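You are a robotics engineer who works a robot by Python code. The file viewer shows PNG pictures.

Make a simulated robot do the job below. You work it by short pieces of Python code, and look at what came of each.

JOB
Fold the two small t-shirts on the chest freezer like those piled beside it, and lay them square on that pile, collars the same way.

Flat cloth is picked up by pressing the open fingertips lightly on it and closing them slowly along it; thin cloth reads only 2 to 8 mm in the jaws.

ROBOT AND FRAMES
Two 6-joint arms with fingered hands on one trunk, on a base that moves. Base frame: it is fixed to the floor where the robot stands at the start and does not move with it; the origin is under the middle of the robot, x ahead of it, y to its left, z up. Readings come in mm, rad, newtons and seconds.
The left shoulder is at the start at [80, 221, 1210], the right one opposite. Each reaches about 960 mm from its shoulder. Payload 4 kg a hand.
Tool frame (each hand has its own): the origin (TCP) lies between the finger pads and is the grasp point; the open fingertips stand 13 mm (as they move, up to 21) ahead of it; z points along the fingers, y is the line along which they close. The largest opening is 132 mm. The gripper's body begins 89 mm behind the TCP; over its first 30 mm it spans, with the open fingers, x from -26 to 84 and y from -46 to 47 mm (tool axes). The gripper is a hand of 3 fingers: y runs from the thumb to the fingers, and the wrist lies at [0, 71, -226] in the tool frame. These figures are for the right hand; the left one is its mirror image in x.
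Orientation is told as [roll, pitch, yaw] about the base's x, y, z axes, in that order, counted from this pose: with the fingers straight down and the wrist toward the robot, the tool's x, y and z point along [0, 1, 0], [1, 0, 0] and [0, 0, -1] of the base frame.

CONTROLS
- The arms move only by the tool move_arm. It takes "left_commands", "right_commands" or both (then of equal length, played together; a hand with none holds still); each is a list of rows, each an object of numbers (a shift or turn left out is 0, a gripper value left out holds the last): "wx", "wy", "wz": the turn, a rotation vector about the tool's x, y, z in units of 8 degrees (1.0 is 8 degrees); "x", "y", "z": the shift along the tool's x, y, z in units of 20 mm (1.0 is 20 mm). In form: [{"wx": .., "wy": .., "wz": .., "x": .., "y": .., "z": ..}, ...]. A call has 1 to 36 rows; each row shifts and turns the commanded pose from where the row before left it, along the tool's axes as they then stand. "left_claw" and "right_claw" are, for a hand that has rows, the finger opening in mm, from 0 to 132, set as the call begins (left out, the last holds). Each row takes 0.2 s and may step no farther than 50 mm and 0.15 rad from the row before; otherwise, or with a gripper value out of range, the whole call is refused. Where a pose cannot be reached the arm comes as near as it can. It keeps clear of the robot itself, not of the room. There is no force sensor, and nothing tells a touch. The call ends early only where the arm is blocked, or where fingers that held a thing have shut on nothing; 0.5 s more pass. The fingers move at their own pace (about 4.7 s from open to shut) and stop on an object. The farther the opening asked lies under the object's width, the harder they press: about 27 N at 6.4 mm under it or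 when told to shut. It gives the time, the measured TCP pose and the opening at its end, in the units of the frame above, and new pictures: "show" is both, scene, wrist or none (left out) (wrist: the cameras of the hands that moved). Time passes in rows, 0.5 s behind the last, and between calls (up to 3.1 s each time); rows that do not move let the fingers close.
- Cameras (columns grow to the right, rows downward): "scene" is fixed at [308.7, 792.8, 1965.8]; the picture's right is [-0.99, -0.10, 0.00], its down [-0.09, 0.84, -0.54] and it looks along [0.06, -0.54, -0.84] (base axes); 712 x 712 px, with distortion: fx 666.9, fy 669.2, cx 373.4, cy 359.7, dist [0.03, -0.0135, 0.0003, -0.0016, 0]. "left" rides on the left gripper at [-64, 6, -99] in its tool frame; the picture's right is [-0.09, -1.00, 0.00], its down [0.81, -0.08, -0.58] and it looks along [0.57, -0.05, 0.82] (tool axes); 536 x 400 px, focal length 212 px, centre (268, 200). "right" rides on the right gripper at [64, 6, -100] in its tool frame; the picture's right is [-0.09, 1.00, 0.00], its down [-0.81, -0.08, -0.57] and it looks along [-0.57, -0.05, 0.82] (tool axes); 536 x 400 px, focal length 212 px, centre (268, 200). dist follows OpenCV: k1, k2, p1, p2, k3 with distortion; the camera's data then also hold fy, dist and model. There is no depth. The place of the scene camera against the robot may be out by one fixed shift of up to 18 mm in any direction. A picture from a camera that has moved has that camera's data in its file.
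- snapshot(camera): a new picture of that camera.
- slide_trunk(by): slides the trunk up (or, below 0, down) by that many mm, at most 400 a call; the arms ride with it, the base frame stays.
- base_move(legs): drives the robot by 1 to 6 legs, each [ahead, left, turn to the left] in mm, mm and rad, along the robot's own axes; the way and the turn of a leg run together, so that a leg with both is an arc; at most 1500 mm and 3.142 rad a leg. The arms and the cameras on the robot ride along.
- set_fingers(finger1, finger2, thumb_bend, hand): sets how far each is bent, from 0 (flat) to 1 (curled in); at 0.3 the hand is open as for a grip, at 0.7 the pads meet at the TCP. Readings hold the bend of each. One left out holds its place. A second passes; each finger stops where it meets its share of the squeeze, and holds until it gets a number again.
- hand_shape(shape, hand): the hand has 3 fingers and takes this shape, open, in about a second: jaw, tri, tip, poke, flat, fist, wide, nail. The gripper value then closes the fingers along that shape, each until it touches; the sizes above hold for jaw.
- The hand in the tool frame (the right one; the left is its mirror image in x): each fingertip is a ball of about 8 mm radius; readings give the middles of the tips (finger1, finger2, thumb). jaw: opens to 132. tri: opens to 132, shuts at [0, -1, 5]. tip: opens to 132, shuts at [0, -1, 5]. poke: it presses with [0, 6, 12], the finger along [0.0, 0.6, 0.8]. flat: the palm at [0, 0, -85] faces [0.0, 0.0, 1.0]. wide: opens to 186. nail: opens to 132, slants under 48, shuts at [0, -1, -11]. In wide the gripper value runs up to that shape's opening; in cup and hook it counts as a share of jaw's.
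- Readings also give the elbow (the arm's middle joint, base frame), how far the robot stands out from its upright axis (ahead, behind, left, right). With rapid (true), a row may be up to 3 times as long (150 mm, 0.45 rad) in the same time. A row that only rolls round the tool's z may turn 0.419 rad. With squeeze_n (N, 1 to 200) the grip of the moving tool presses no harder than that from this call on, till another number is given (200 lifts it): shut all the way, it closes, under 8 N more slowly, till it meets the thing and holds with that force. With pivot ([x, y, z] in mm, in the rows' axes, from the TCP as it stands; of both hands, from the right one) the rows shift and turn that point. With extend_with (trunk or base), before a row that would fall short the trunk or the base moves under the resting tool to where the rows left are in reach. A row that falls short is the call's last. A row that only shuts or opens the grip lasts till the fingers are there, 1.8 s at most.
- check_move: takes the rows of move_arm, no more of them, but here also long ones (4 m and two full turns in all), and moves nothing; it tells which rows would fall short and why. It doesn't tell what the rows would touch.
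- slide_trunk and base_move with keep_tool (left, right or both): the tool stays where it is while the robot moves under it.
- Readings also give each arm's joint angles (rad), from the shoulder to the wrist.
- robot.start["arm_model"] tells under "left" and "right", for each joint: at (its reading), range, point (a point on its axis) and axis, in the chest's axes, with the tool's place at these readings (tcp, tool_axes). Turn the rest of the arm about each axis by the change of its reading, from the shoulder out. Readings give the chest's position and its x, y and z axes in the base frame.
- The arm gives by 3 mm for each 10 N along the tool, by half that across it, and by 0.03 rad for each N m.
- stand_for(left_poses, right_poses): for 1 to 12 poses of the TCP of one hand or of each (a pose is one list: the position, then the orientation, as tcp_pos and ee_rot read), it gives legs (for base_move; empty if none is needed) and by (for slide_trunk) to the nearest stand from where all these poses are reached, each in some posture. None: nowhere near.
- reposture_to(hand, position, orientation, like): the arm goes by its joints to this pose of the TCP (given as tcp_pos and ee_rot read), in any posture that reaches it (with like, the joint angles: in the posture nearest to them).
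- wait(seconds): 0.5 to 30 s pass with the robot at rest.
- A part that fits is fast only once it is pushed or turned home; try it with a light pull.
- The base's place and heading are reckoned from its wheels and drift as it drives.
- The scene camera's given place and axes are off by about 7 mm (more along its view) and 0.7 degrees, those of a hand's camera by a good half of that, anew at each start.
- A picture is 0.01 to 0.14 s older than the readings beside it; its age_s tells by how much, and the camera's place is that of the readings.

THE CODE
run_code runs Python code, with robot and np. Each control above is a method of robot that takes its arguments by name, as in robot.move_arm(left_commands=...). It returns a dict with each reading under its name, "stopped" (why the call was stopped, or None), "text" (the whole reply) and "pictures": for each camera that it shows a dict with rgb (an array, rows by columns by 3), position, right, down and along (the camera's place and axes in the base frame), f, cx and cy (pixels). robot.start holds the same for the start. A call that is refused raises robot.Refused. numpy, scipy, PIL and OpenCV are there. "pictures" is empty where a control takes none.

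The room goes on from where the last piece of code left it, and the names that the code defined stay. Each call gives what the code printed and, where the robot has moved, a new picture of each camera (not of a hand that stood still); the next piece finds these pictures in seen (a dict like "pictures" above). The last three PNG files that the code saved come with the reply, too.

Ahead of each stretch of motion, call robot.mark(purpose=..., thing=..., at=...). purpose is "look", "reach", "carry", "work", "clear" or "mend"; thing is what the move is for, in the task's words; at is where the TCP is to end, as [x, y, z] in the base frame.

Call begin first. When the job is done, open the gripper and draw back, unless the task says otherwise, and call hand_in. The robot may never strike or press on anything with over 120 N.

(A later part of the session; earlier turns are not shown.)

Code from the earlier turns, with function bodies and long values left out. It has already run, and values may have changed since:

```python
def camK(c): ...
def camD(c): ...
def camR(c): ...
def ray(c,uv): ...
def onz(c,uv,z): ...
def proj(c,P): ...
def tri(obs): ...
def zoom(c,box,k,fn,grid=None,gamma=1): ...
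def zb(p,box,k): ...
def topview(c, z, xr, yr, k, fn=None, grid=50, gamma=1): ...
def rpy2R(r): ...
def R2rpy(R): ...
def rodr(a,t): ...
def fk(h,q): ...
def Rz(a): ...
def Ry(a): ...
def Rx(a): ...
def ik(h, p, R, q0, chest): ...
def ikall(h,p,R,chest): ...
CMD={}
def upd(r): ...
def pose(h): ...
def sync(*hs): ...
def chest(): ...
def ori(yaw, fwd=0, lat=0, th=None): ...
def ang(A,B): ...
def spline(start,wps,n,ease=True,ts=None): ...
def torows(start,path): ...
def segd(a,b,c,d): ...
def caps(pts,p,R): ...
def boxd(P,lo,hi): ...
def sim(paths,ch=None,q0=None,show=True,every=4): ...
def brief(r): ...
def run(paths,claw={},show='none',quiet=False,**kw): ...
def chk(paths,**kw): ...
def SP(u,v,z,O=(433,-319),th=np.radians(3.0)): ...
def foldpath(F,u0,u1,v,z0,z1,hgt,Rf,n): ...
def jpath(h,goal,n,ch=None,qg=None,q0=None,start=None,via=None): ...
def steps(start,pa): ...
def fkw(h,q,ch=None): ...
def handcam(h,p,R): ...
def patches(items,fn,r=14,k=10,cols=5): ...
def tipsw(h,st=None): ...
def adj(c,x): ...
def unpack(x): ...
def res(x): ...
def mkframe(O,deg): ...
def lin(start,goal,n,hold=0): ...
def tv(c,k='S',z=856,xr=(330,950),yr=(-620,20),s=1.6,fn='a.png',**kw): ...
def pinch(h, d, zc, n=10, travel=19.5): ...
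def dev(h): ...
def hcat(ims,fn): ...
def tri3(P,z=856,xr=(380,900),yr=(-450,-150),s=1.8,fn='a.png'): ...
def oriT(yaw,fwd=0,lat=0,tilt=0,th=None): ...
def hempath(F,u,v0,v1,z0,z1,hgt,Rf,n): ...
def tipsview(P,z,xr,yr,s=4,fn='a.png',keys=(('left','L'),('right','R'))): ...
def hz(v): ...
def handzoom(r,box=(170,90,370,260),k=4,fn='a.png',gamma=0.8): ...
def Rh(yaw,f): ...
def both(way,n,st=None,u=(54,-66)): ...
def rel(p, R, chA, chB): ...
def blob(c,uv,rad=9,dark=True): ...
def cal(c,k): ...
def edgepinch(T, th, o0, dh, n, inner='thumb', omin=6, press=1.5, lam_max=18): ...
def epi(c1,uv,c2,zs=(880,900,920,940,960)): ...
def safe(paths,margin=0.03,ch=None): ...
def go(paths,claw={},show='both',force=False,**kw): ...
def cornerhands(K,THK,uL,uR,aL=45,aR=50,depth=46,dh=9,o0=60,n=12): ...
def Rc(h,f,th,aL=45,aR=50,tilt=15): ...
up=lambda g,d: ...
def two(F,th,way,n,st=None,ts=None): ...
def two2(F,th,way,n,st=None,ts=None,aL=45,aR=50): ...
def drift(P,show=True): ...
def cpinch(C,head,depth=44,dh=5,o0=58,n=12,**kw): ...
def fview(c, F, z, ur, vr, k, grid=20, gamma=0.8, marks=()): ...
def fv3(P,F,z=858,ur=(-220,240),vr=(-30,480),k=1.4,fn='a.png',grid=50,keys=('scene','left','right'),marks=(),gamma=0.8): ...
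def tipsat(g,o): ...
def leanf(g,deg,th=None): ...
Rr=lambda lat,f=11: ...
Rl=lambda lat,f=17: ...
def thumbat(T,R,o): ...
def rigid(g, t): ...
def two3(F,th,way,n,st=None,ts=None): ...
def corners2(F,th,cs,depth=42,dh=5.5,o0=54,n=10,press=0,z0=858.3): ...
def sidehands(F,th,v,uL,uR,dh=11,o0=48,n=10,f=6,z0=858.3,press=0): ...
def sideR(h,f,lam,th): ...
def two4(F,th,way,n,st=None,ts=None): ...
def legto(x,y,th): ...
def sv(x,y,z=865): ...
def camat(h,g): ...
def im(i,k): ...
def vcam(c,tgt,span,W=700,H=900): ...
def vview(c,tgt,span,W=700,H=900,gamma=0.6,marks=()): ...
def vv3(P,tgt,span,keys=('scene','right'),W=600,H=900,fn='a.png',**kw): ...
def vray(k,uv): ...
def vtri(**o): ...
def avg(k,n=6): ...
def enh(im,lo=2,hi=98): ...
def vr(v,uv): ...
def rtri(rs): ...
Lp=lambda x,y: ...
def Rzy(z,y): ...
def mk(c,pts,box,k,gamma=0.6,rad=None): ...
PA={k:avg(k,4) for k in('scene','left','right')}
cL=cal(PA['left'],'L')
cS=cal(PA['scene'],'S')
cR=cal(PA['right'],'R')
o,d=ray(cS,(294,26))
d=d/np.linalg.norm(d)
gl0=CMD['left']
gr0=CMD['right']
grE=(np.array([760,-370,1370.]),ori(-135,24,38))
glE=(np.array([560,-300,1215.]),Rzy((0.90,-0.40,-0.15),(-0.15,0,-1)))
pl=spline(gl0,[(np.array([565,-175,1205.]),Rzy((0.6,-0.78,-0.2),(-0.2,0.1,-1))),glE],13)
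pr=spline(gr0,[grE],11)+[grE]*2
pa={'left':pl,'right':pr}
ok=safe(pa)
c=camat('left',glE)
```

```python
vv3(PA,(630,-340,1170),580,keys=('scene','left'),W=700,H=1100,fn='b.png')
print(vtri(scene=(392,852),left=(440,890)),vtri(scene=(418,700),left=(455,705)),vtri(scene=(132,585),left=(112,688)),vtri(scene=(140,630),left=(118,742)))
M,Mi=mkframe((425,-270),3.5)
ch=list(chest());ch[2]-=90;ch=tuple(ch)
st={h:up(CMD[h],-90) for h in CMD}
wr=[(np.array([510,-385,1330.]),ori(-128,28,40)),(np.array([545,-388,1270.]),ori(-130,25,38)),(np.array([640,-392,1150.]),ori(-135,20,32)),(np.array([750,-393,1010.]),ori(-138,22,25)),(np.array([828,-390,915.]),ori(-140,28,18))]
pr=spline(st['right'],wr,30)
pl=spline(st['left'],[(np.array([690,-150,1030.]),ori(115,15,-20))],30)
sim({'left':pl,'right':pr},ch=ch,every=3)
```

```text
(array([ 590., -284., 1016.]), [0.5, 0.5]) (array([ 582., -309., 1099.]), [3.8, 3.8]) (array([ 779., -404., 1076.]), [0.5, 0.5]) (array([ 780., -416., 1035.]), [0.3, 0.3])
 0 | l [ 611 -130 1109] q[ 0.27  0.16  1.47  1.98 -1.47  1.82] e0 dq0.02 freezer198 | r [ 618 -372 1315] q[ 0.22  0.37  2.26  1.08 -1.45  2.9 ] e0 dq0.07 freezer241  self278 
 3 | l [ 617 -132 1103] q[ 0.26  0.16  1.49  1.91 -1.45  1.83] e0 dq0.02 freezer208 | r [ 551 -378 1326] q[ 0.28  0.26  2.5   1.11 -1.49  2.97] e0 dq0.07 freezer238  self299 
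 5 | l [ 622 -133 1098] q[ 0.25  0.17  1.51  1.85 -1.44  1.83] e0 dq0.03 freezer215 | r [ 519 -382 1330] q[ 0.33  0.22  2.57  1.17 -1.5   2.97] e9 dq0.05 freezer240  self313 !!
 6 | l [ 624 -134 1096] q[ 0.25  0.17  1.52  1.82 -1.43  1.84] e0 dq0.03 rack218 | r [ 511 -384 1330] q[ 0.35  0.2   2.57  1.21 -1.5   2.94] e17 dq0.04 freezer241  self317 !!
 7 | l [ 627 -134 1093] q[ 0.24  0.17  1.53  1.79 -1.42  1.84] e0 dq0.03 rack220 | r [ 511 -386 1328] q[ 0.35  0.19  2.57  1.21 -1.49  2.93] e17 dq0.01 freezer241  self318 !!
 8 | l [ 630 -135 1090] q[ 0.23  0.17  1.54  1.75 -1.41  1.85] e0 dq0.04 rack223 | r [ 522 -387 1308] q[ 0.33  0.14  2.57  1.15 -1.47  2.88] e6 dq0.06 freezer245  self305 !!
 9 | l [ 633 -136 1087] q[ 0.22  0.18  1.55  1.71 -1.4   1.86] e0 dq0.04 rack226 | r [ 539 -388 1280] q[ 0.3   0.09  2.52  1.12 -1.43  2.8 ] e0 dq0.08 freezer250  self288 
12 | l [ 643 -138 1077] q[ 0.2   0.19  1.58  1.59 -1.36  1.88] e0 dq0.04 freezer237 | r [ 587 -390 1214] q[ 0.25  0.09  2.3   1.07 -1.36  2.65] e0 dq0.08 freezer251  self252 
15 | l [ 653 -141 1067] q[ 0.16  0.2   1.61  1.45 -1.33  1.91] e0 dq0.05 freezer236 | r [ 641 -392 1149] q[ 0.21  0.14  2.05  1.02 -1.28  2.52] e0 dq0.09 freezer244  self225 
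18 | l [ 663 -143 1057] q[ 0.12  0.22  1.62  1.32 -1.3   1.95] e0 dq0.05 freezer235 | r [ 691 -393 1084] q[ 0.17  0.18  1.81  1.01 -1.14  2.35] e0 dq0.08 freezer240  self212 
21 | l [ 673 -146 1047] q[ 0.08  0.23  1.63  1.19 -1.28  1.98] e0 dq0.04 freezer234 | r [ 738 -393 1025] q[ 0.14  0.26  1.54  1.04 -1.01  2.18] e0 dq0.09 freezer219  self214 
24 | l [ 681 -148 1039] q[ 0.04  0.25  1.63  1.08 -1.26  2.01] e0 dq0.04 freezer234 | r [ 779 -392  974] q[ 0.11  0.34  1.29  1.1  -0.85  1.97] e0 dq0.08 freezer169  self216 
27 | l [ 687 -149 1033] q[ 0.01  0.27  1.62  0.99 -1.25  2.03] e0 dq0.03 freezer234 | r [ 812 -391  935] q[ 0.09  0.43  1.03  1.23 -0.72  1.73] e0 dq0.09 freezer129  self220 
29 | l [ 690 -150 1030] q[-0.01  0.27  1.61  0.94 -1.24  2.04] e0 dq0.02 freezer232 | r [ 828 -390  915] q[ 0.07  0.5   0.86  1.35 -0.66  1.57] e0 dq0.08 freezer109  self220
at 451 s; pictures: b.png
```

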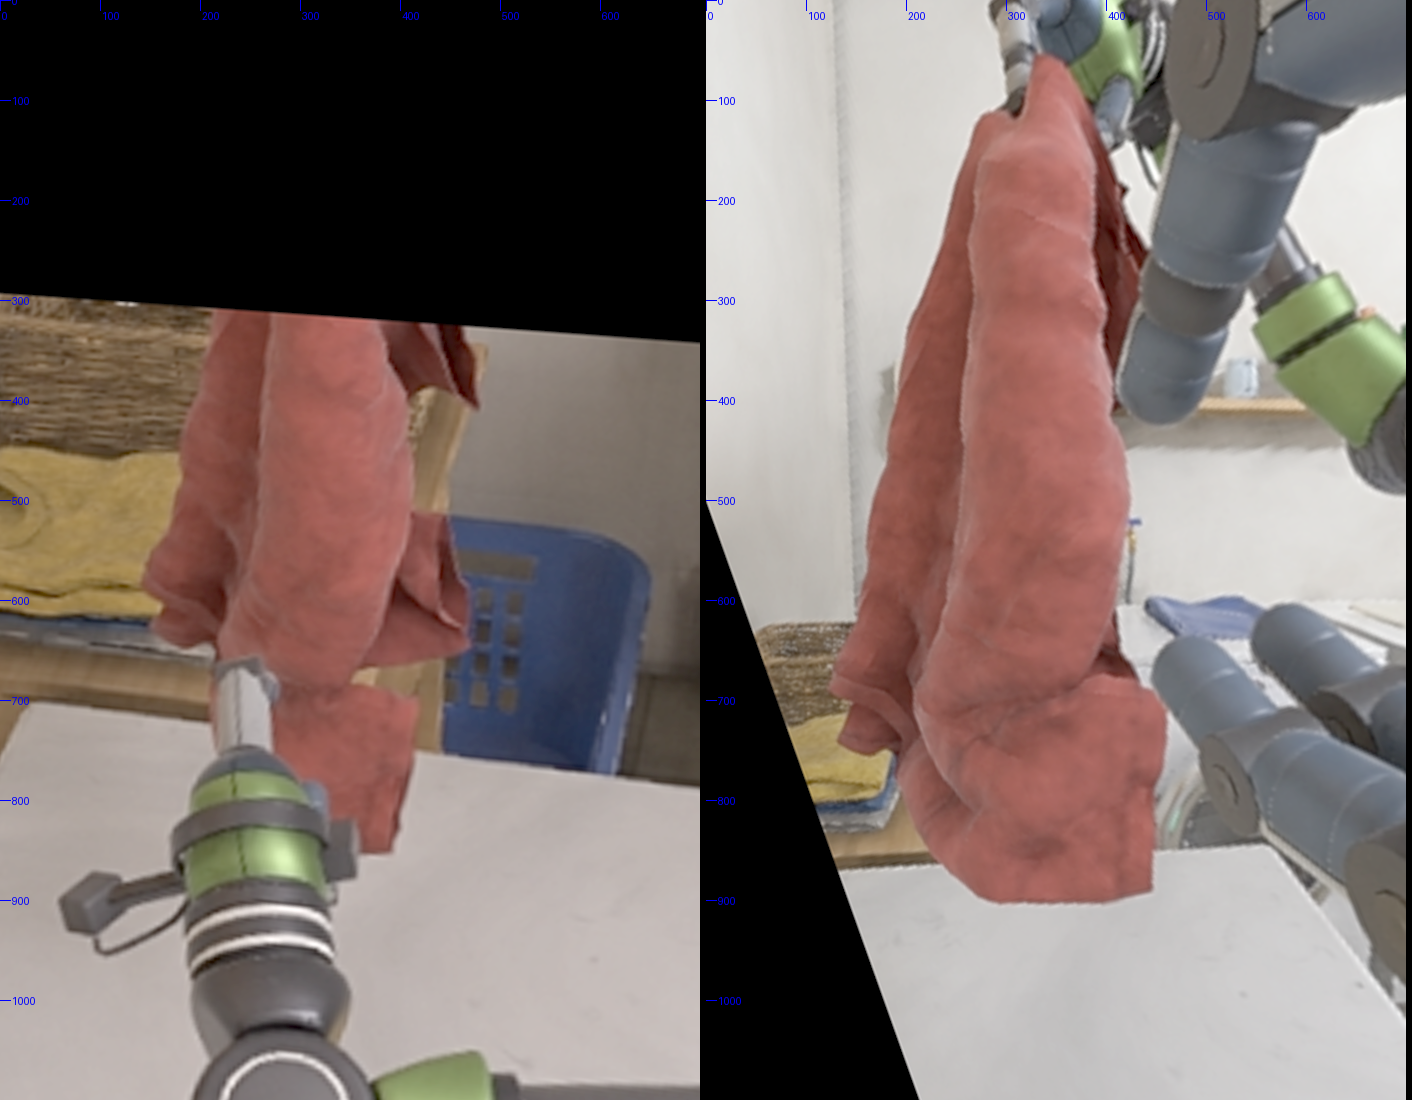

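```python
Rg=Rzy((0.90,-0.10,-0.42),(0.2,0.95,0.22));Tg=np.array([608,-292,1043.])
gpre=(Tg-62*Rg[:,2],Rg)
pl=spline(CMD['left'],[(np.array([555,-205,1120.]),Rzy((0.55,-0.7,-0.45),(0.2,0.6,-0.6))),gpre],16)
q=sim({'left':pl},every=3);print(safe({'left':pl}));sim({'left':[(Tg,Rg)]},q0=q)
print(gpre[0],Rg.round(2))
```

```text
0 | l [ 604 -136 1192] q[ 0.26  0.13  1.49  1.97 -1.49  1.75] e0 dq0.06 rack217  self277 
 3 | l [ 577 -165 1159] q[ 0.2   0.01  1.61  1.87 -1.51  1.46] e0 dq0.11 rack253  self284 
 6 | l [ 555 -202 1123] q[ 0.09 -0.12  1.73  1.7  -1.44  1.05] e0 dq0.14 freezer267  self287 
 9 | l [ 553 -238 1095] q[-0.14 -0.23  1.86  1.37 -1.14  0.85] e0 dq0.12 freezer255  self255 
12 | l [ 552 -268 1077] q[-0.42 -0.26  1.9   0.96 -0.79  0.87] e0 dq0.15 freezer233  self209 
15 | l [ 552 -286 1069] q[-0.62 -0.25  1.86  0.52 -0.61  1.1 ] e0 dq0.14 freezer217  self183 
left step too long 19.607556742943466 0.1516385936785711
False
 0 | l [ 608 -292 1043] q[-0.54 -0.11  1.66  0.66 -0.6   0.93] e0 dq0.21 freezer191  self213 
[ 552.1  -285.79 1069.09] [[-0.38  0.21  0.9 ]
 [ 0.28  0.95 -0.1 ]
 [-0.88  0.22 -0.42]]
at 451 s; pictures: none, as the robot has not moved
```

```python
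pl=spline(CMD['left'],[(np.array([552,-205,1120.]),Rzy((0.55,-0.7,-0.45),(0.2,0.6,-0.6))),gpre],18)
robot.mark(purpose='reach',thing='red t-shirt, cuff',at=Tg.tolist())
r=go({'left':pl},{'left':46});P=r['pictures'];P6=P
tp=tipsat((Tg,Rg),46)
hcat([mk(cal(P['left'],'L'),tp,(150,20,390,260),3.6,rad=8),mk(cal(P['scene'],'S'),tp,(200,60,340,200),6,rad=8)],'a.png')
```

```text
t 455.4 stopped None
left [ 551.5 -284.3 1067.9] dev [-0.6   1.49 -1.19] rot0.005 open 45.5 q [-0.61 -0.25  1.87  0.52 -0.61  1.09] tips [[-11.5, 30.7, 5.0], [12.0, 31.1, 5.4], [-0.5, -31.5, 4.1]]
right [ 639.5 -369.1 1401.1] dev [-0.5  0.9  1.1] rot0.007 open 0.0 q [ 0.21  0.41  2.19  1.07 -1.44  2.88] tips [[12.1, 3.7, 6.6], [-12.3, 5.0, 5.6], [-0.3, -8.5, 4.2]]
at 455 s; pictures: scene, left, a.png
```

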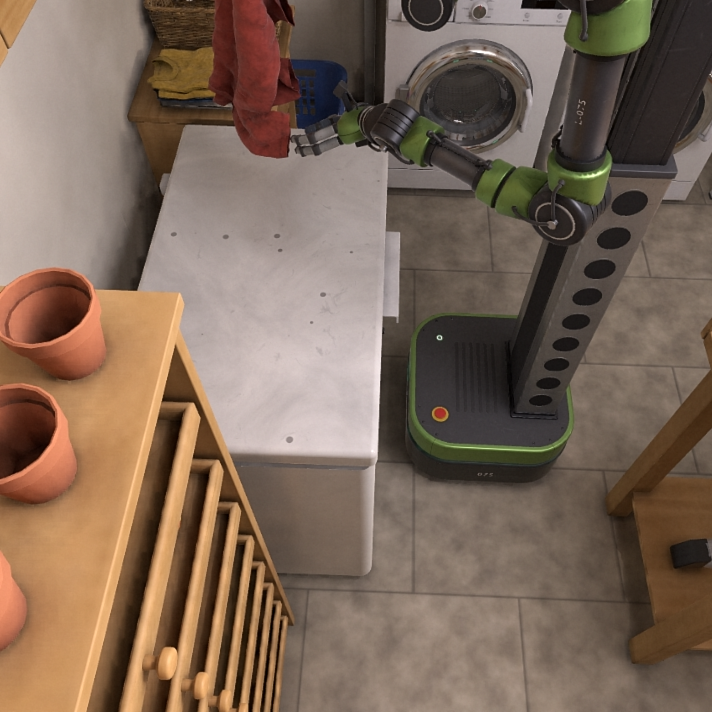

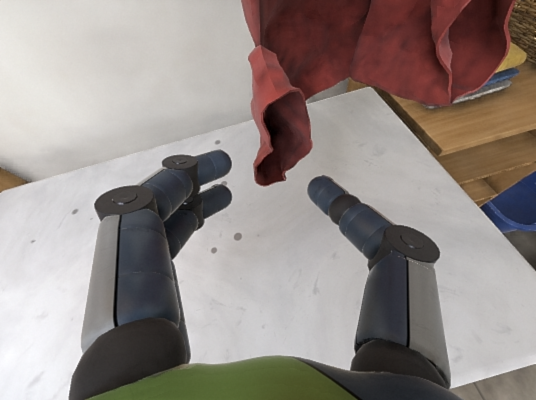

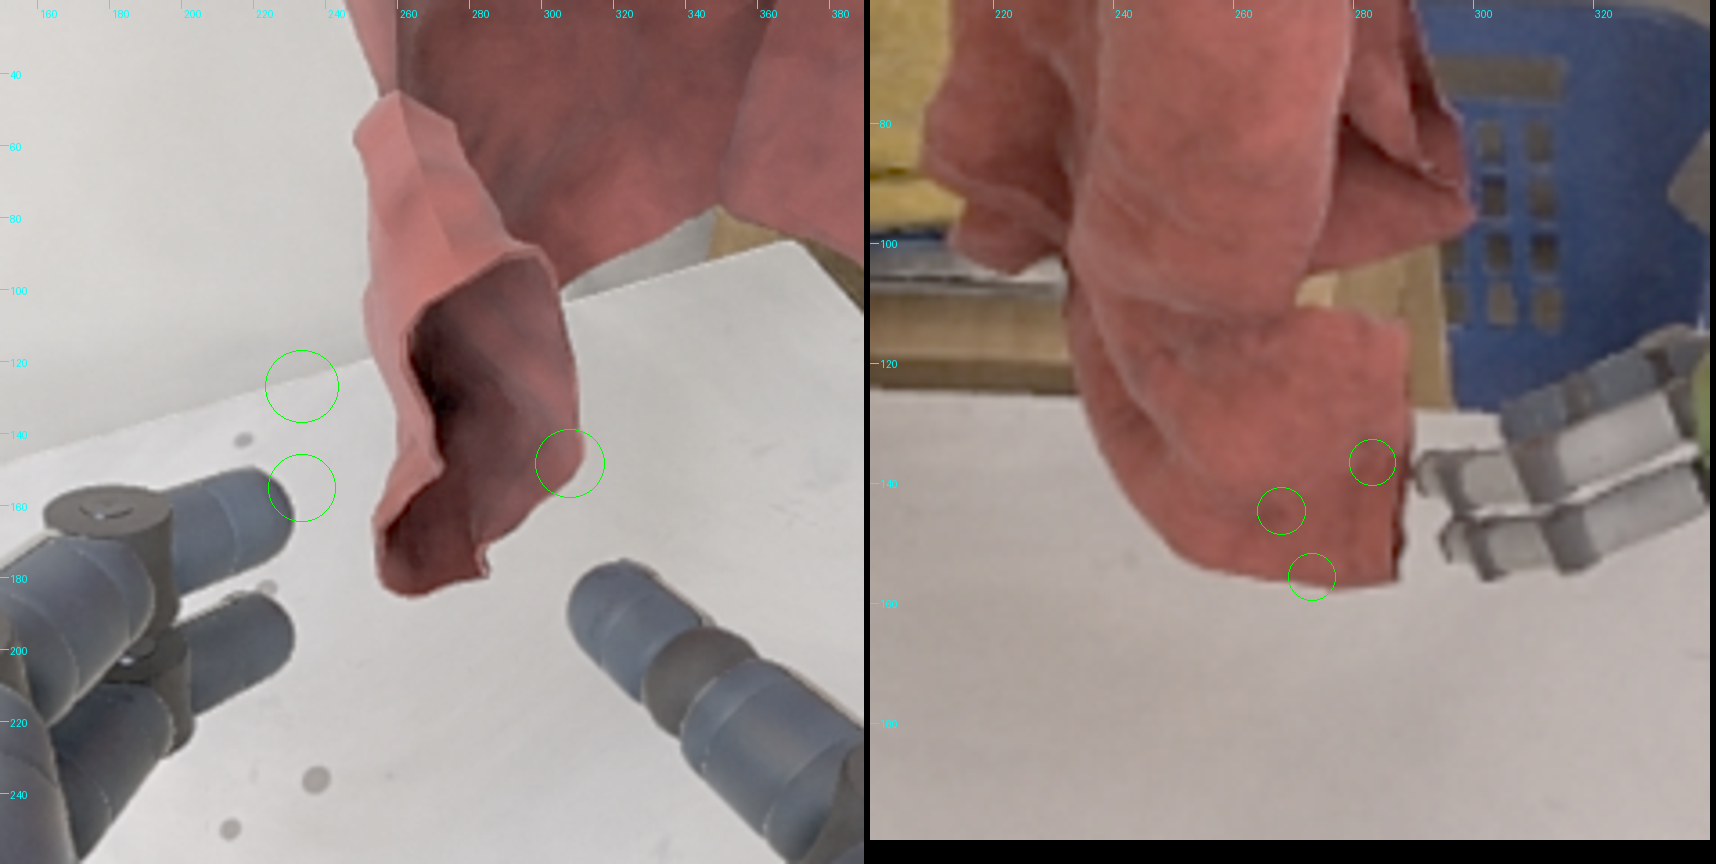

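```python
Tg2=Tg-9*Rg[:,1]-2*Rg[:,2]
print(proj(cal(P['left'],'L'),tipsat((Tg2-22*Rg[:,2],Rg),54)).round())
pl=spline(CMD['left'],[(Tg2-35*Rg[:,2],Rg),(Tg2,Rg)],7)
r=go({'left':pl},{'left':54},show='wrist');Pa=r['pictures']
r=go({'left':[(Tg2,Rg)]*8},{'left':0});P=r['pictures'];P['right']=robot.snapshot(camera='right')['pictures']['right']
hcat([mk(Pa['left'],[],(170,60,370,260),3.6),mk(P['left'],[],(170,60,370,260),3.6)],'a.png')
```

```text
[[236. 168.]
 [236. 137.]
 [330. 162.]]
t 457.3 stopped None
left [ 603.6 -298.8 1041.4] dev [-0.73  1.58 -0.48] rot0.003 open 53.6 q [-0.56 -0.11  1.66  0.63 -0.58  0.96] tips [[-11.9, 34.6, 5.3], [11.5, 35.3, 4.8], [-0.2, -36.8, 4.4]]
right [ 639.6 -369.3 1401.1] dev [-0.4  0.7  1.1] rot0.007 open 0.0 q [ 0.21  0.41  2.19  1.07 -1.44  2.88] tips [[12.1, 3.7, 6.6], [-12.3, 5.0, 5.6], [-0.3, -8.5, 4.2]]
t 461.6 stopped None
left [ 603.6 -298.8 1041.4] dev [-0.73  1.58 -0.48] rot0.003 open 0.0 q [-0.56 -0.11  1.66  0.63 -0.58  0.96] tips [[-11.8, 6.0, 5.7], [11.9, 5.4, 5.3], [-0.5, -5.9, 4.3]]
right [ 639.6 -369.2 1401.1] dev [-0.4  0.8  1.1] rot0.007 open 0.0 q [ 0.21  0.41  2.19  1.07 -1.44  2.88] tips [[12.1, 3.7, 6.6], [-12.3, 5.0, 5.6], [-0.3, -8.5, 4.2]]
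at 462 s; pictures: scene, left, a.png
```

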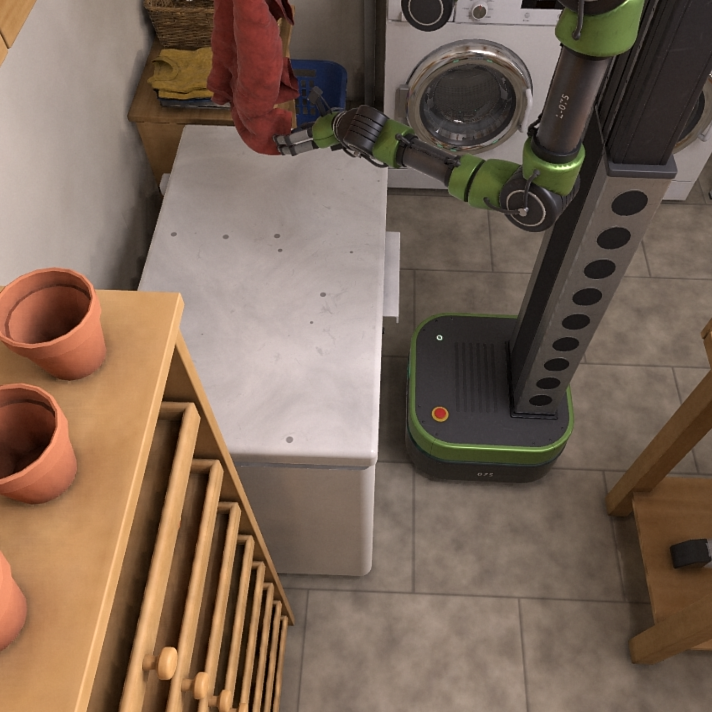

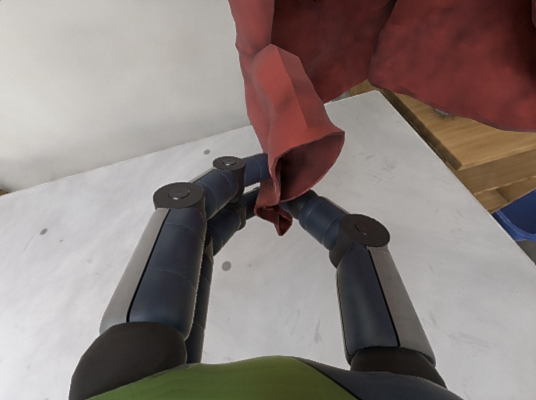

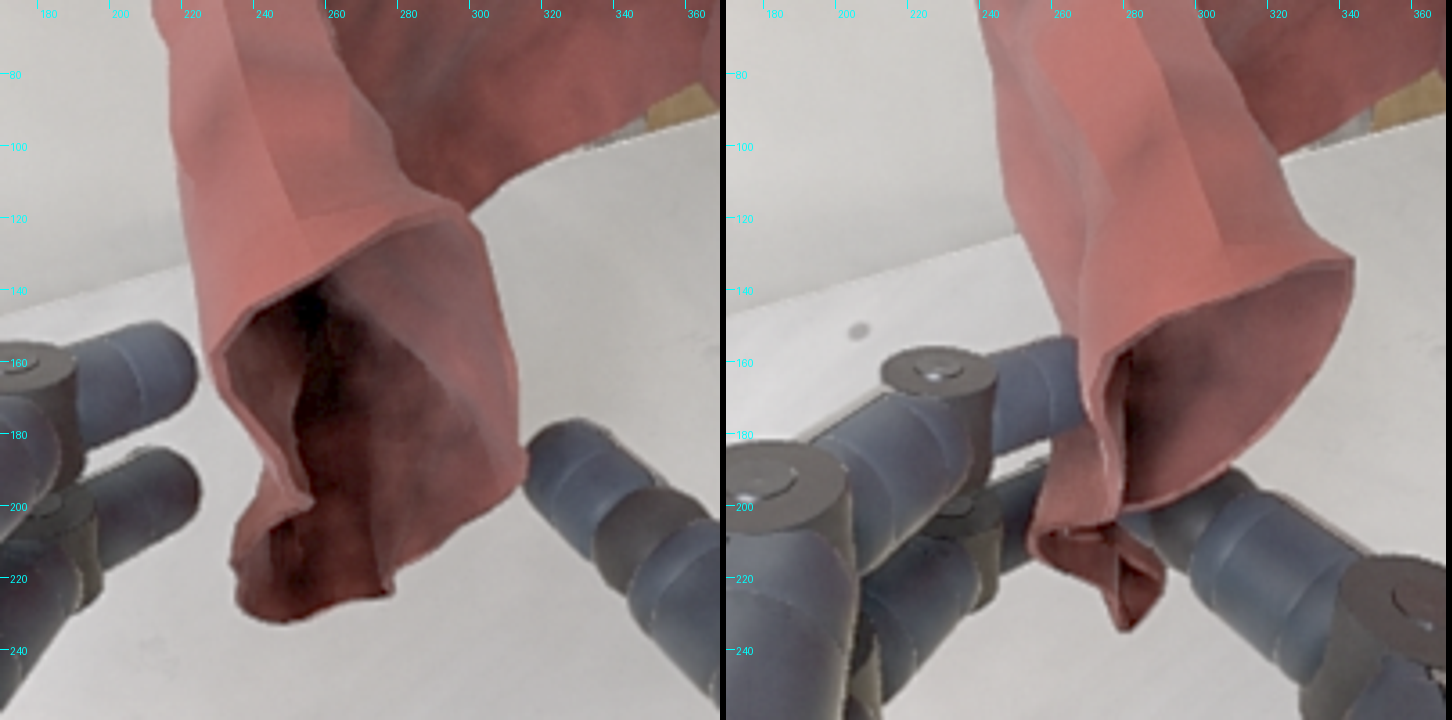

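```python
ch=list(chest());ch[2]-=110;ch=tuple(ch)
st={h:up(CMD[h],-110) for h in CMD}
L1=(np.array([465,-245,1035.]),ori(80,38,-22));R1_=(np.array([705,-535,1225.]),ori(-140,18,35))
L2=(np.array([524,-45,893.]),ori(85,12,-20));R2_=(np.array([824,-372,910.]),ori(-138,24,18))
p1={'left':spline(st['left'],[(np.array([520,-280,975.]),ori(85,52,-8)),L1],14),'right':spline(st['right'],[R1_],14)}
p2={'left':spline(L1,[(np.array([497,-130,965.]),ori(82,25,-22)),L2],20),'right':spline(R1_,[(np.array([785,-455,1050.]),ori(-140,20,27)),R2_],20)}
q=sim(p1,ch=ch,every=4);q=sim(p2,ch=ch,q0=q,every=4)
print([int(np.linalg.norm(a[0]-b[0])) for a,b in zip(p1['left']+p2['left'],p1['right']+p2['right'])])
```

```text
0 | l [ 598 -300  933] q[-0.58 -0.12  1.67  0.61 -0.58  1.02] e0 dq0.06 freezer83 | r [ 643 -377 1287] q[ 0.22  0.41  2.17  1.09 -1.43  2.86] e0 dq0.03 freezer225  self204 
 4 | l [ 557 -292  951] q[-0.63 -0.21  1.84  0.46 -0.58  1.39] e0 dq0.11 freezer111 | r [ 661 -423 1269] q[ 0.31  0.43  2.08  1.13 -1.46  2.8 ] e0 dq0.03 freezer229  self195 
 8 | l [ 506 -274  986] q[-0.63 -0.33  2.08  0.46 -0.69  1.67] e0 dq0.11 freezer159 | r [ 684 -482 1246] q[ 0.41  0.47  1.93  1.17 -1.49  2.72] e0 dq0.04 freezer236  self202 
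12 | l [ 470 -249 1028] q[-0.44 -0.4   2.28  0.76 -0.97  1.57] e0 dq0.06 freezer209 | r [ 702 -528 1228] q[ 0.47  0.51  1.81  1.18 -1.5   2.66] e0 dq0.03 freezer244  self242 
13 | l [ 465 -245 1035] q[-0.4  -0.41  2.31  0.81 -1.02  1.56] e0 dq0.05 freezer217 | r [ 705 -535 1225] q[ 0.48  0.52  1.78  1.18 -1.51  2.65] e0 dq0.02 freezer245  self250 
 0 | l [ 467 -239 1032] q[-0.37 -0.41  2.3   0.83 -1.04  1.54] e0 dq0.03 freezer215 | r [ 710 -532 1216] q[ 0.47  0.51  1.77  1.17 -1.49  2.62] e0 dq0.02 freezer244  self253 
 4 | l [ 477 -202 1012] q[-0.17 -0.37  2.24  0.97 -1.22  1.44] e0 dq0.05 freezer199 | r [ 738 -509 1162] q[ 0.4   0.48  1.67  1.11 -1.38  2.49] e0 dq0.04 freezer237  self278 
 8 | l [ 490 -152  981] q[ 0.05 -0.3   2.12  1.07 -1.44  1.36] e0 dq0.05 freezer173 | r [ 771 -474 1087] q[ 0.3   0.45  1.5   1.07 -1.22  2.31] e0 dq0.05 freezer232  self317 
12 | l [ 505 -102  944] q[ 0.2  -0.18  1.94  1.09 -1.63  1.33] e0 dq0.05 freezer142 | r [ 799 -432 1008] q[ 0.19  0.45  1.29  1.06 -1.01  2.11] e0 dq0.06 table199  self342 
16 | l [518 -63 910] q[ 0.29 -0.06  1.75  1.07 -1.73  1.3 ] e0 dq0.04 freezer112 | r [ 817 -393  942] q[ 0.1   0.48  1.06  1.12 -0.82  1.88] e0 dq0.06 freezer139  self342 
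19 | l [524 -45 893] q[ 0.32 -0.01  1.65  1.06 -1.77  1.28] e0 dq0.03 freezer96 | r [ 824 -372  910] q[ 0.05  0.51  0.92  1.19 -0.72  1.74] e0 dq0.04 freezer108  self342 
[364, 362, 360, 359, 359, 360, 364, 369, 377, 385, 395, 405, 414, 421, 422, 424, 426, 428, 430, 433, 435, 437, 440, 442, 443, 445, 445, 446, 446, 446, 445, 445, 444, 444]
at 462 s; pictures: none, as the robot has not moved
```

```python
robot.mark(purpose='work',thing='red t-shirt, spread it out face down',at=[465,-245,1035])
r=upd(robot.slide_trunk(by=-110))
for h in('left','right'): CMD[h]=up(CMD[h],-110)
print(chest(),dev('left'),dev('right'))
r=go(p1);P=r['pictures'];P7=P
vv3(P,(610,-400,1080),560,keys=('scene','left','right'),W=600,H=800)
```

```text
(52.3, -265.5, 1465.1, 0.048) [-0.93  1.78 -0.48] [-0.6  0.5  1.3]
t 467.1 stopped None
left [ 464.8 -244.5 1035. ] dev [-0.2  0.5  0. ] rot0.001 open 0.0 q [-0.41 -0.41  2.31  0.8  -1.01  1.56] tips [[-11.8, 6.0, 5.7], [11.9, 4.4, 6.3], [-0.5, -5.9, 4.3]]
right [ 703.7 -534.1 1225.4] dev [-1.3  0.9  0.4] rot0.007 open 0.0 q [ 0.48  0.52  1.8   1.18 -1.51  2.65] tips [[12.1, 3.7, 6.6], [-12.3, 5.0, 5.6], [-0.3, -8.5, 4.2]]
at 467 s; pictures: scene, right, left, a.png
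```

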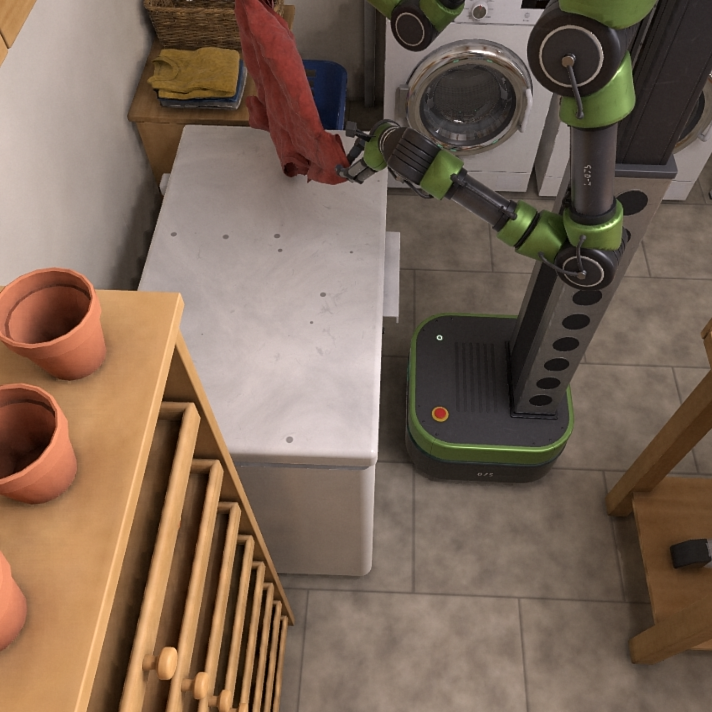

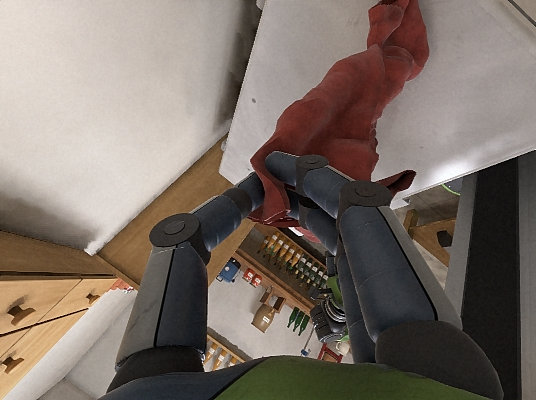

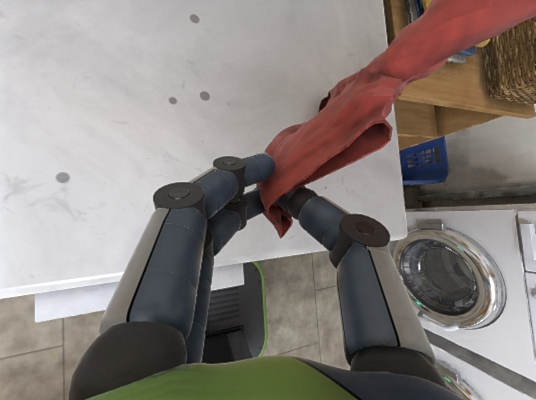

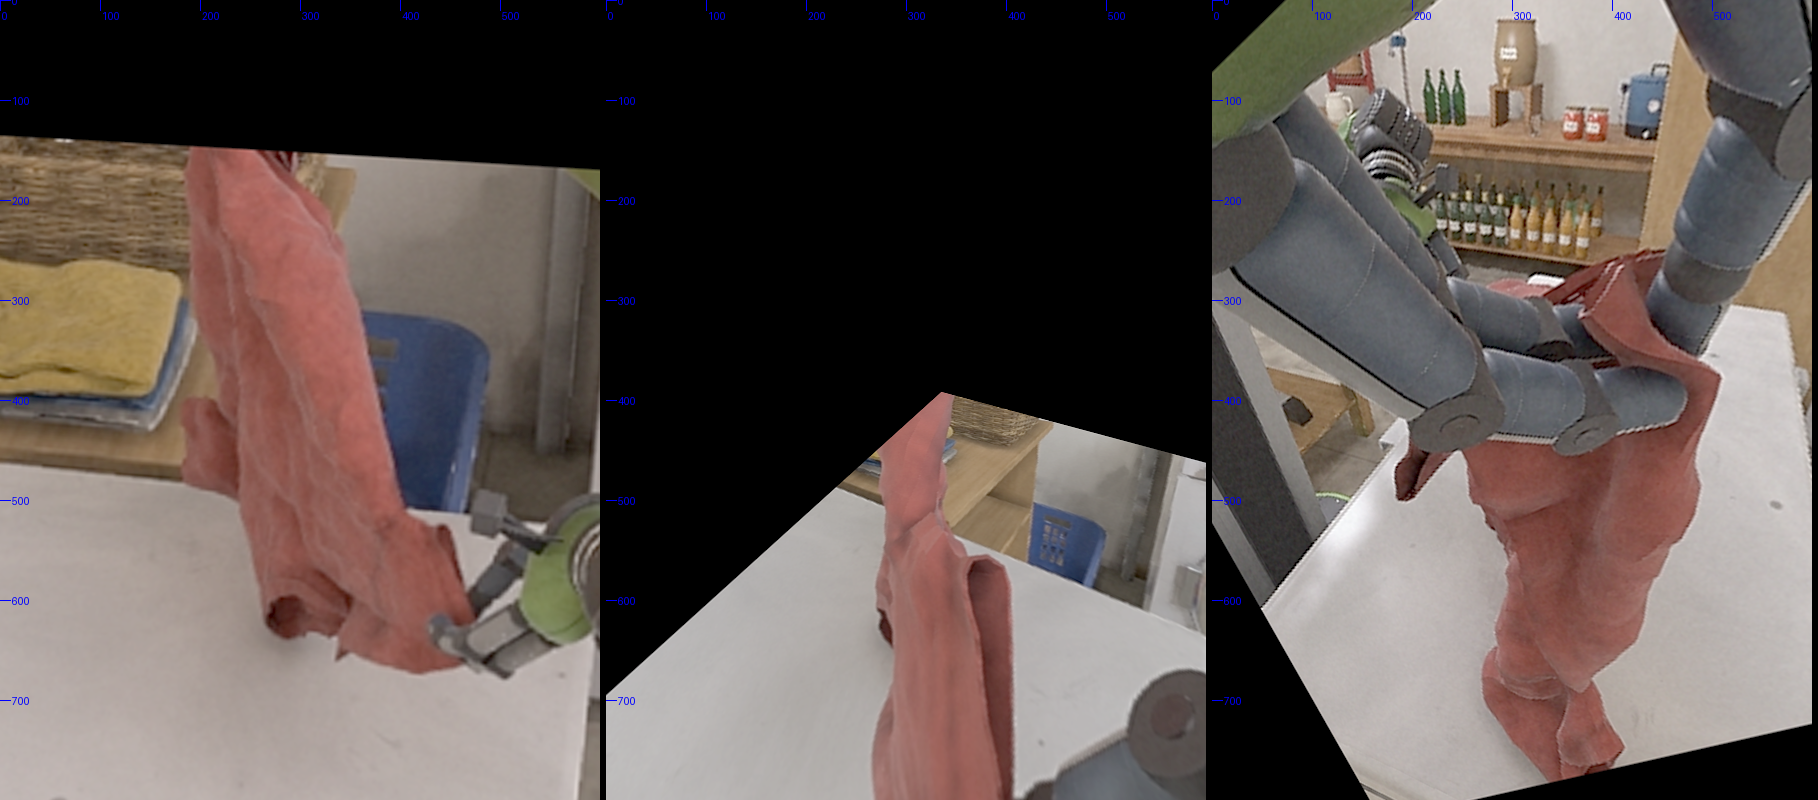

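```python
L2=(np.array([526,-52,893.]),ori(85,12,-20));R2_=(np.array([824,-370,912.]),ori(-138,24,18))
p2={'left':spline(CMD['left'],[(np.array([490,-170,1005.]),ori(81,30,-22)),(np.array([512,-95,945.]),ori(83,20,-22)),L2],22,ts=[.33,.7,1]),
    'right':spline(CMD['right'],[(np.array([755,-475,1160.]),ori(-140,18,31)),(np.array([800,-405,1025.]),ori(-140,20,25)),R2_],22,ts=[.33,.7,1])}
print([int(np.linalg.norm(a[0]-b[0])) for a,b in zip(p2['left'],p2['right'])])
sim(p2,every=30)
robot.mark(purpose='work',thing='red t-shirt, spread it out face down',at=[526,-52,893])
r=go(p2);P=r['pictures'];P8=P
fv3(P,M,z=862,ur=(-300,320),vr=(-60,480),k=1.3,keys=('scene',))
```

```text
[423, 424, 426, 427, 429, 430, 431, 432, 433, 432, 431, 431, 430, 430, 430, 431, 432, 433, 433, 434, 435, 436]
 0 | l [ 467 -239 1033] q[-0.37 -0.4   2.3   0.83 -1.05  1.54] e0 dq0.04 freezer217 | r [ 709 -530 1222] q[ 0.47  0.52  1.77  1.17 -1.49  2.64] e0 dq0.02 freezer246  self254 
21 | l [526 -52 893] q[ 0.3  -0.    1.65  1.06 -1.75  1.29] e0 dq0.02 freezer96 | r [ 824 -370  912] q[ 0.04  0.51  0.92  1.18 -0.71  1.75] e0 dq0.05 freezer110  self342 
t 472.4 stopped None
left [526.2 -52.  892.5] dev [ 0.2  0.  -0.5] rot0.008 open 0.0 q [ 0.3  -0.01  1.66  1.06 -1.75  1.29] tips [[-11.8, 6.0, 5.7], [11.9, 4.4, 6.3], [-0.5, -5.9, 4.3]]
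right [ 822.1 -368.2  912. ] dev [-1.9  1.8  0. ] rot0.007 open 0.0 q [ 0.04  0.5   0.95  1.16 -0.73  1.78] tips [[12.1, 3.7, 6.6], [-11.5, 4.4, 3.9], [-0.3, -8.5, 4.2]]
at 472 s; pictures: scene, right, left, a.png
```

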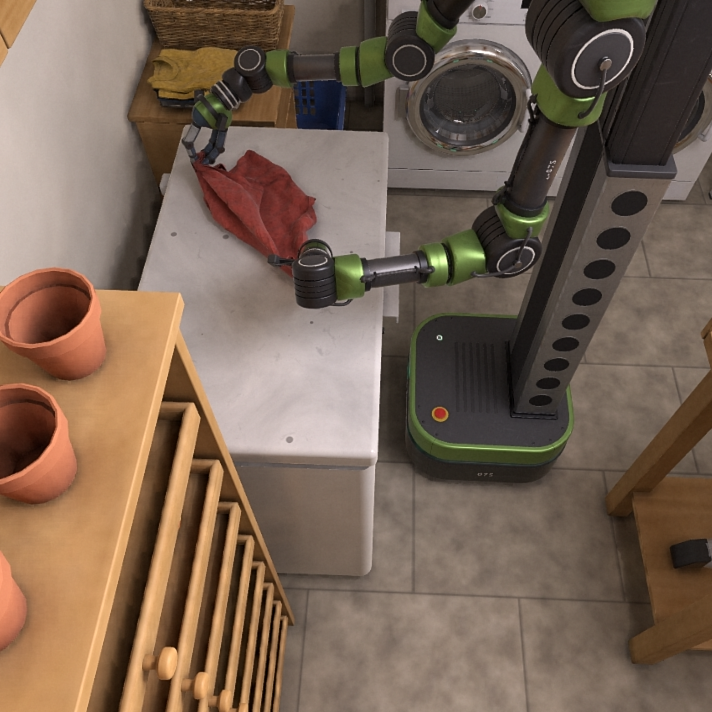

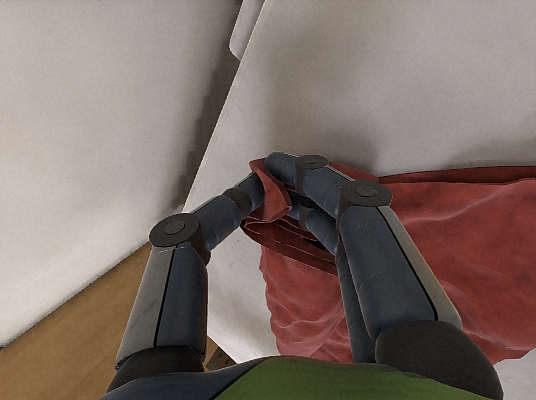

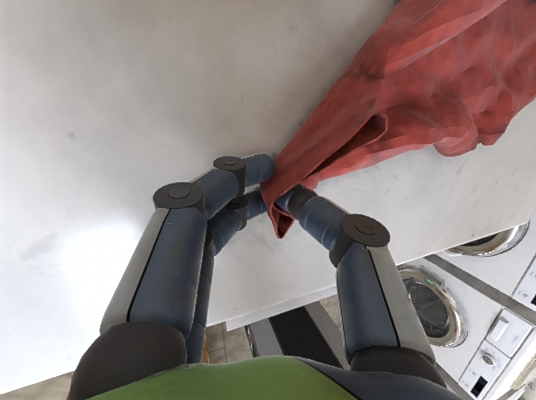

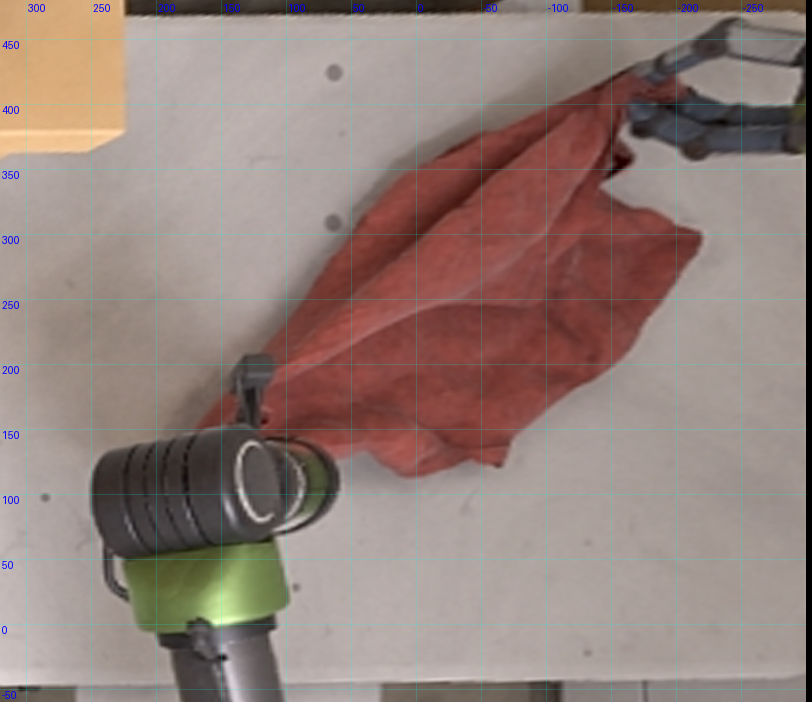

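```python
PA={k:avg(k,4) for k in('scene','left','right')}
hcat([fview(cal(PA['scene'],'S'),M,875,(-240,240),(70,450),2.6,50,0.55)],'a.png')
hcat([mk(PA['right'],[],(220,130,536,380),3.6,0.5)],'b.png')
hcat([mk(PA['left'],[],(250,0,536,240),3.8,0.6)],'c.png')
```

```text
at 472 s; pictures: a.png, b.png, c.png
```

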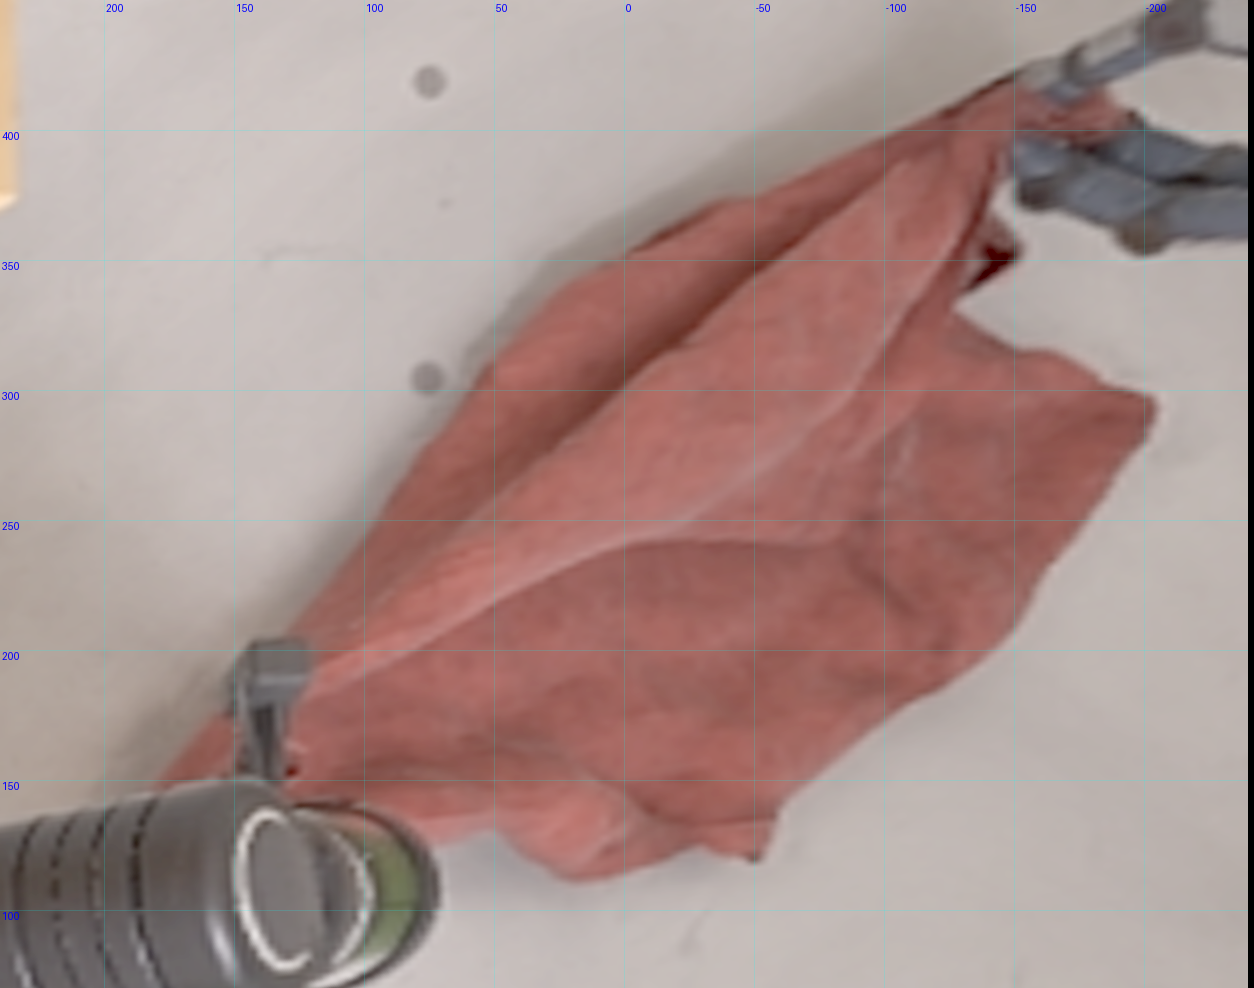

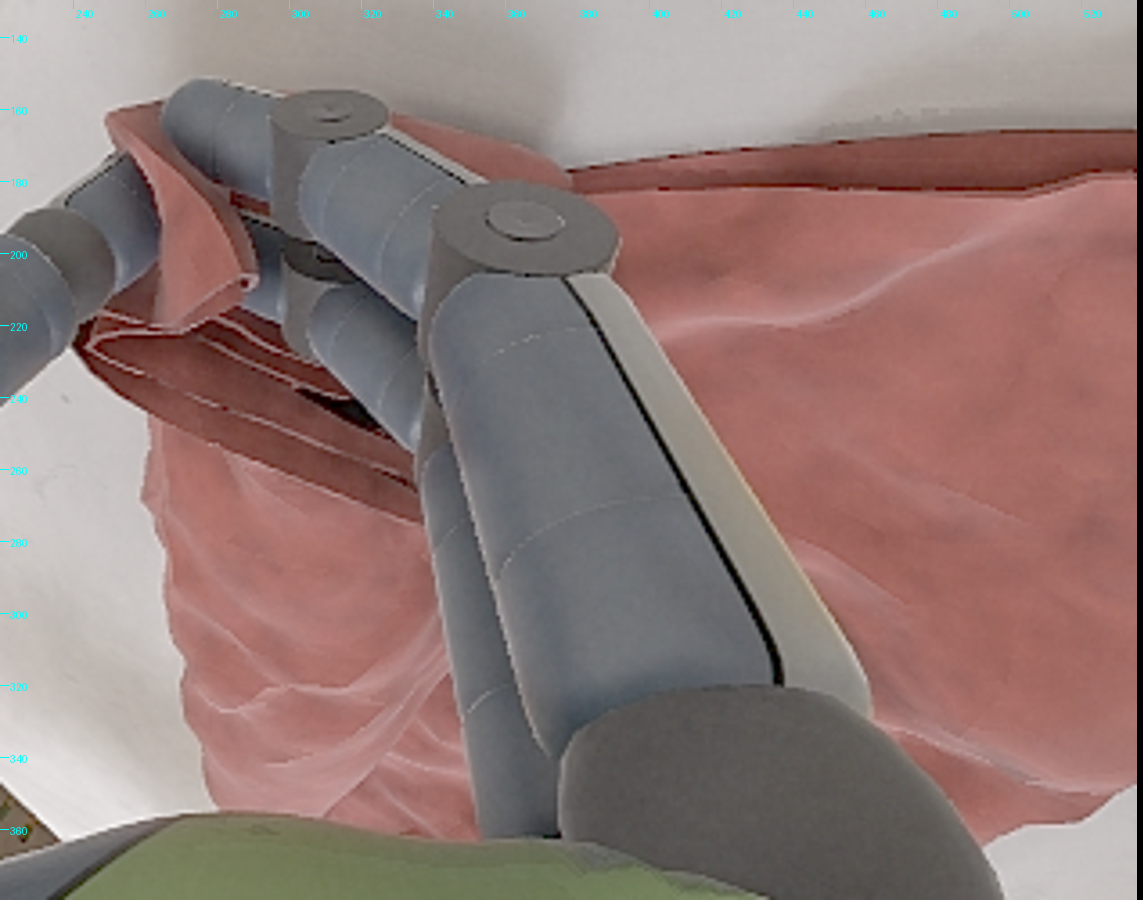

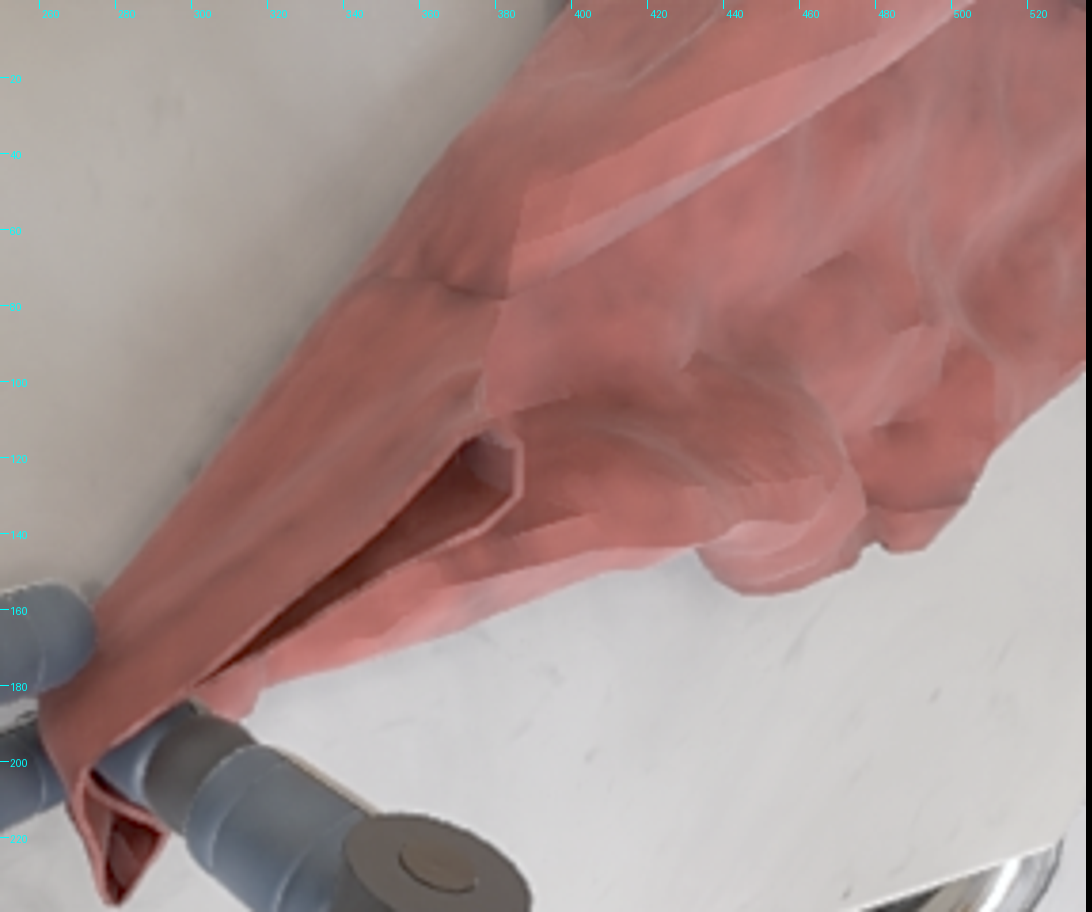

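```python
g0=CMD['left']
gE=(M(-55,250,955),ori(95,10,0))
pl=spline(g0,[(g0[0]+[-4,0,-14],ori(85,12,-15))],5)
pl+=spline(pl[-1],[(g0[0]+[-6,12,35],ori(86,12,-12)),(M(110,165,975),ori(90,10,-5)),gE],15)
sim({'left':pl},every=3);print(safe({'left':pl}))
```

```text
0 | l [525 -52 891] q[ 0.29 -0.01  1.65  1.04 -1.74  1.29] e0 dq0.02 freezer95  self342 
 3 | l [523 -52 881] q[ 0.26 -0.03  1.66  0.98 -1.71  1.29] e0 dq0.02 freezer87  self342 
 6 | l [520 -41 915] q[ 0.27 -0.03  1.78  0.95 -1.77  1.37] e0 dq0.06 freezer122  self342 
 9 | l [538 -72 957] q[ 0.14  0.01  1.89  0.89 -1.75  1.58] e0 dq0.09 freezer166  self333 
12 | l [ 591 -164  975] q[-0.14  0.15  1.79  0.74 -1.6   1.83] e0 dq0.08 freezer185  self224 
15 | l [ 636 -240  971] q[-0.3   0.3   1.59  0.63 -1.45  1.94] e0 dq0.07 freezer182  self135 
18 | l [ 670 -297  959] q[-0.41  0.44  1.35  0.56 -1.31  2.  ] e0 dq0.07 freezer170  self69 
19 | l [ 678 -310  955] q[-0.42  0.47  1.29  0.55 -1.27  2.  ] e0 dq0.07 freezer165  self55 
True
at 472 s; pictures: none, as the robot has not moved
```

```python
robot.mark(purpose='reach',thing='red t-shirt, second hem corner',at=gE[0].round().tolist())
r=go({'left':pl},{'left':42});P=r['pictures'];P['right']=robot.snapshot(camera='right')['pictures']['right'];P9=P
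hcat([mk(P['left'],[],(130,20,450,300),3.6,0.6)],'a.png')
fv3(P,M,z=880,ur=(-240,240),vr=(70,450),k=1.8,keys=('scene','left'),fn='b.png',gamma=0.6)
```

```text
t 476.9 stopped None
left [ 677.4 -308.9  954.3] dev [-0.49  0.74 -0.7 ] rot0.007 open 42.2 q [-0.43  0.47  1.31  0.55 -1.28  2.01] tips [[-11.8, 28.8, 5.0], [11.7, 29.4, 4.9], [-0.4, -29.9, 4.2]]
right [ 823.9 -371.2  912.2] dev [-0.1 -1.2  0.2] rot0.005 open 0.0 q [ 0.04  0.5   0.96  1.16 -0.72  1.77] tips [[11.4, 3.2, 5.8], [-11.5, 4.4, 3.9], [-0.3, -8.5, 4.2]]
at 477 s; pictures: scene, right, left, a.png, b.png
```

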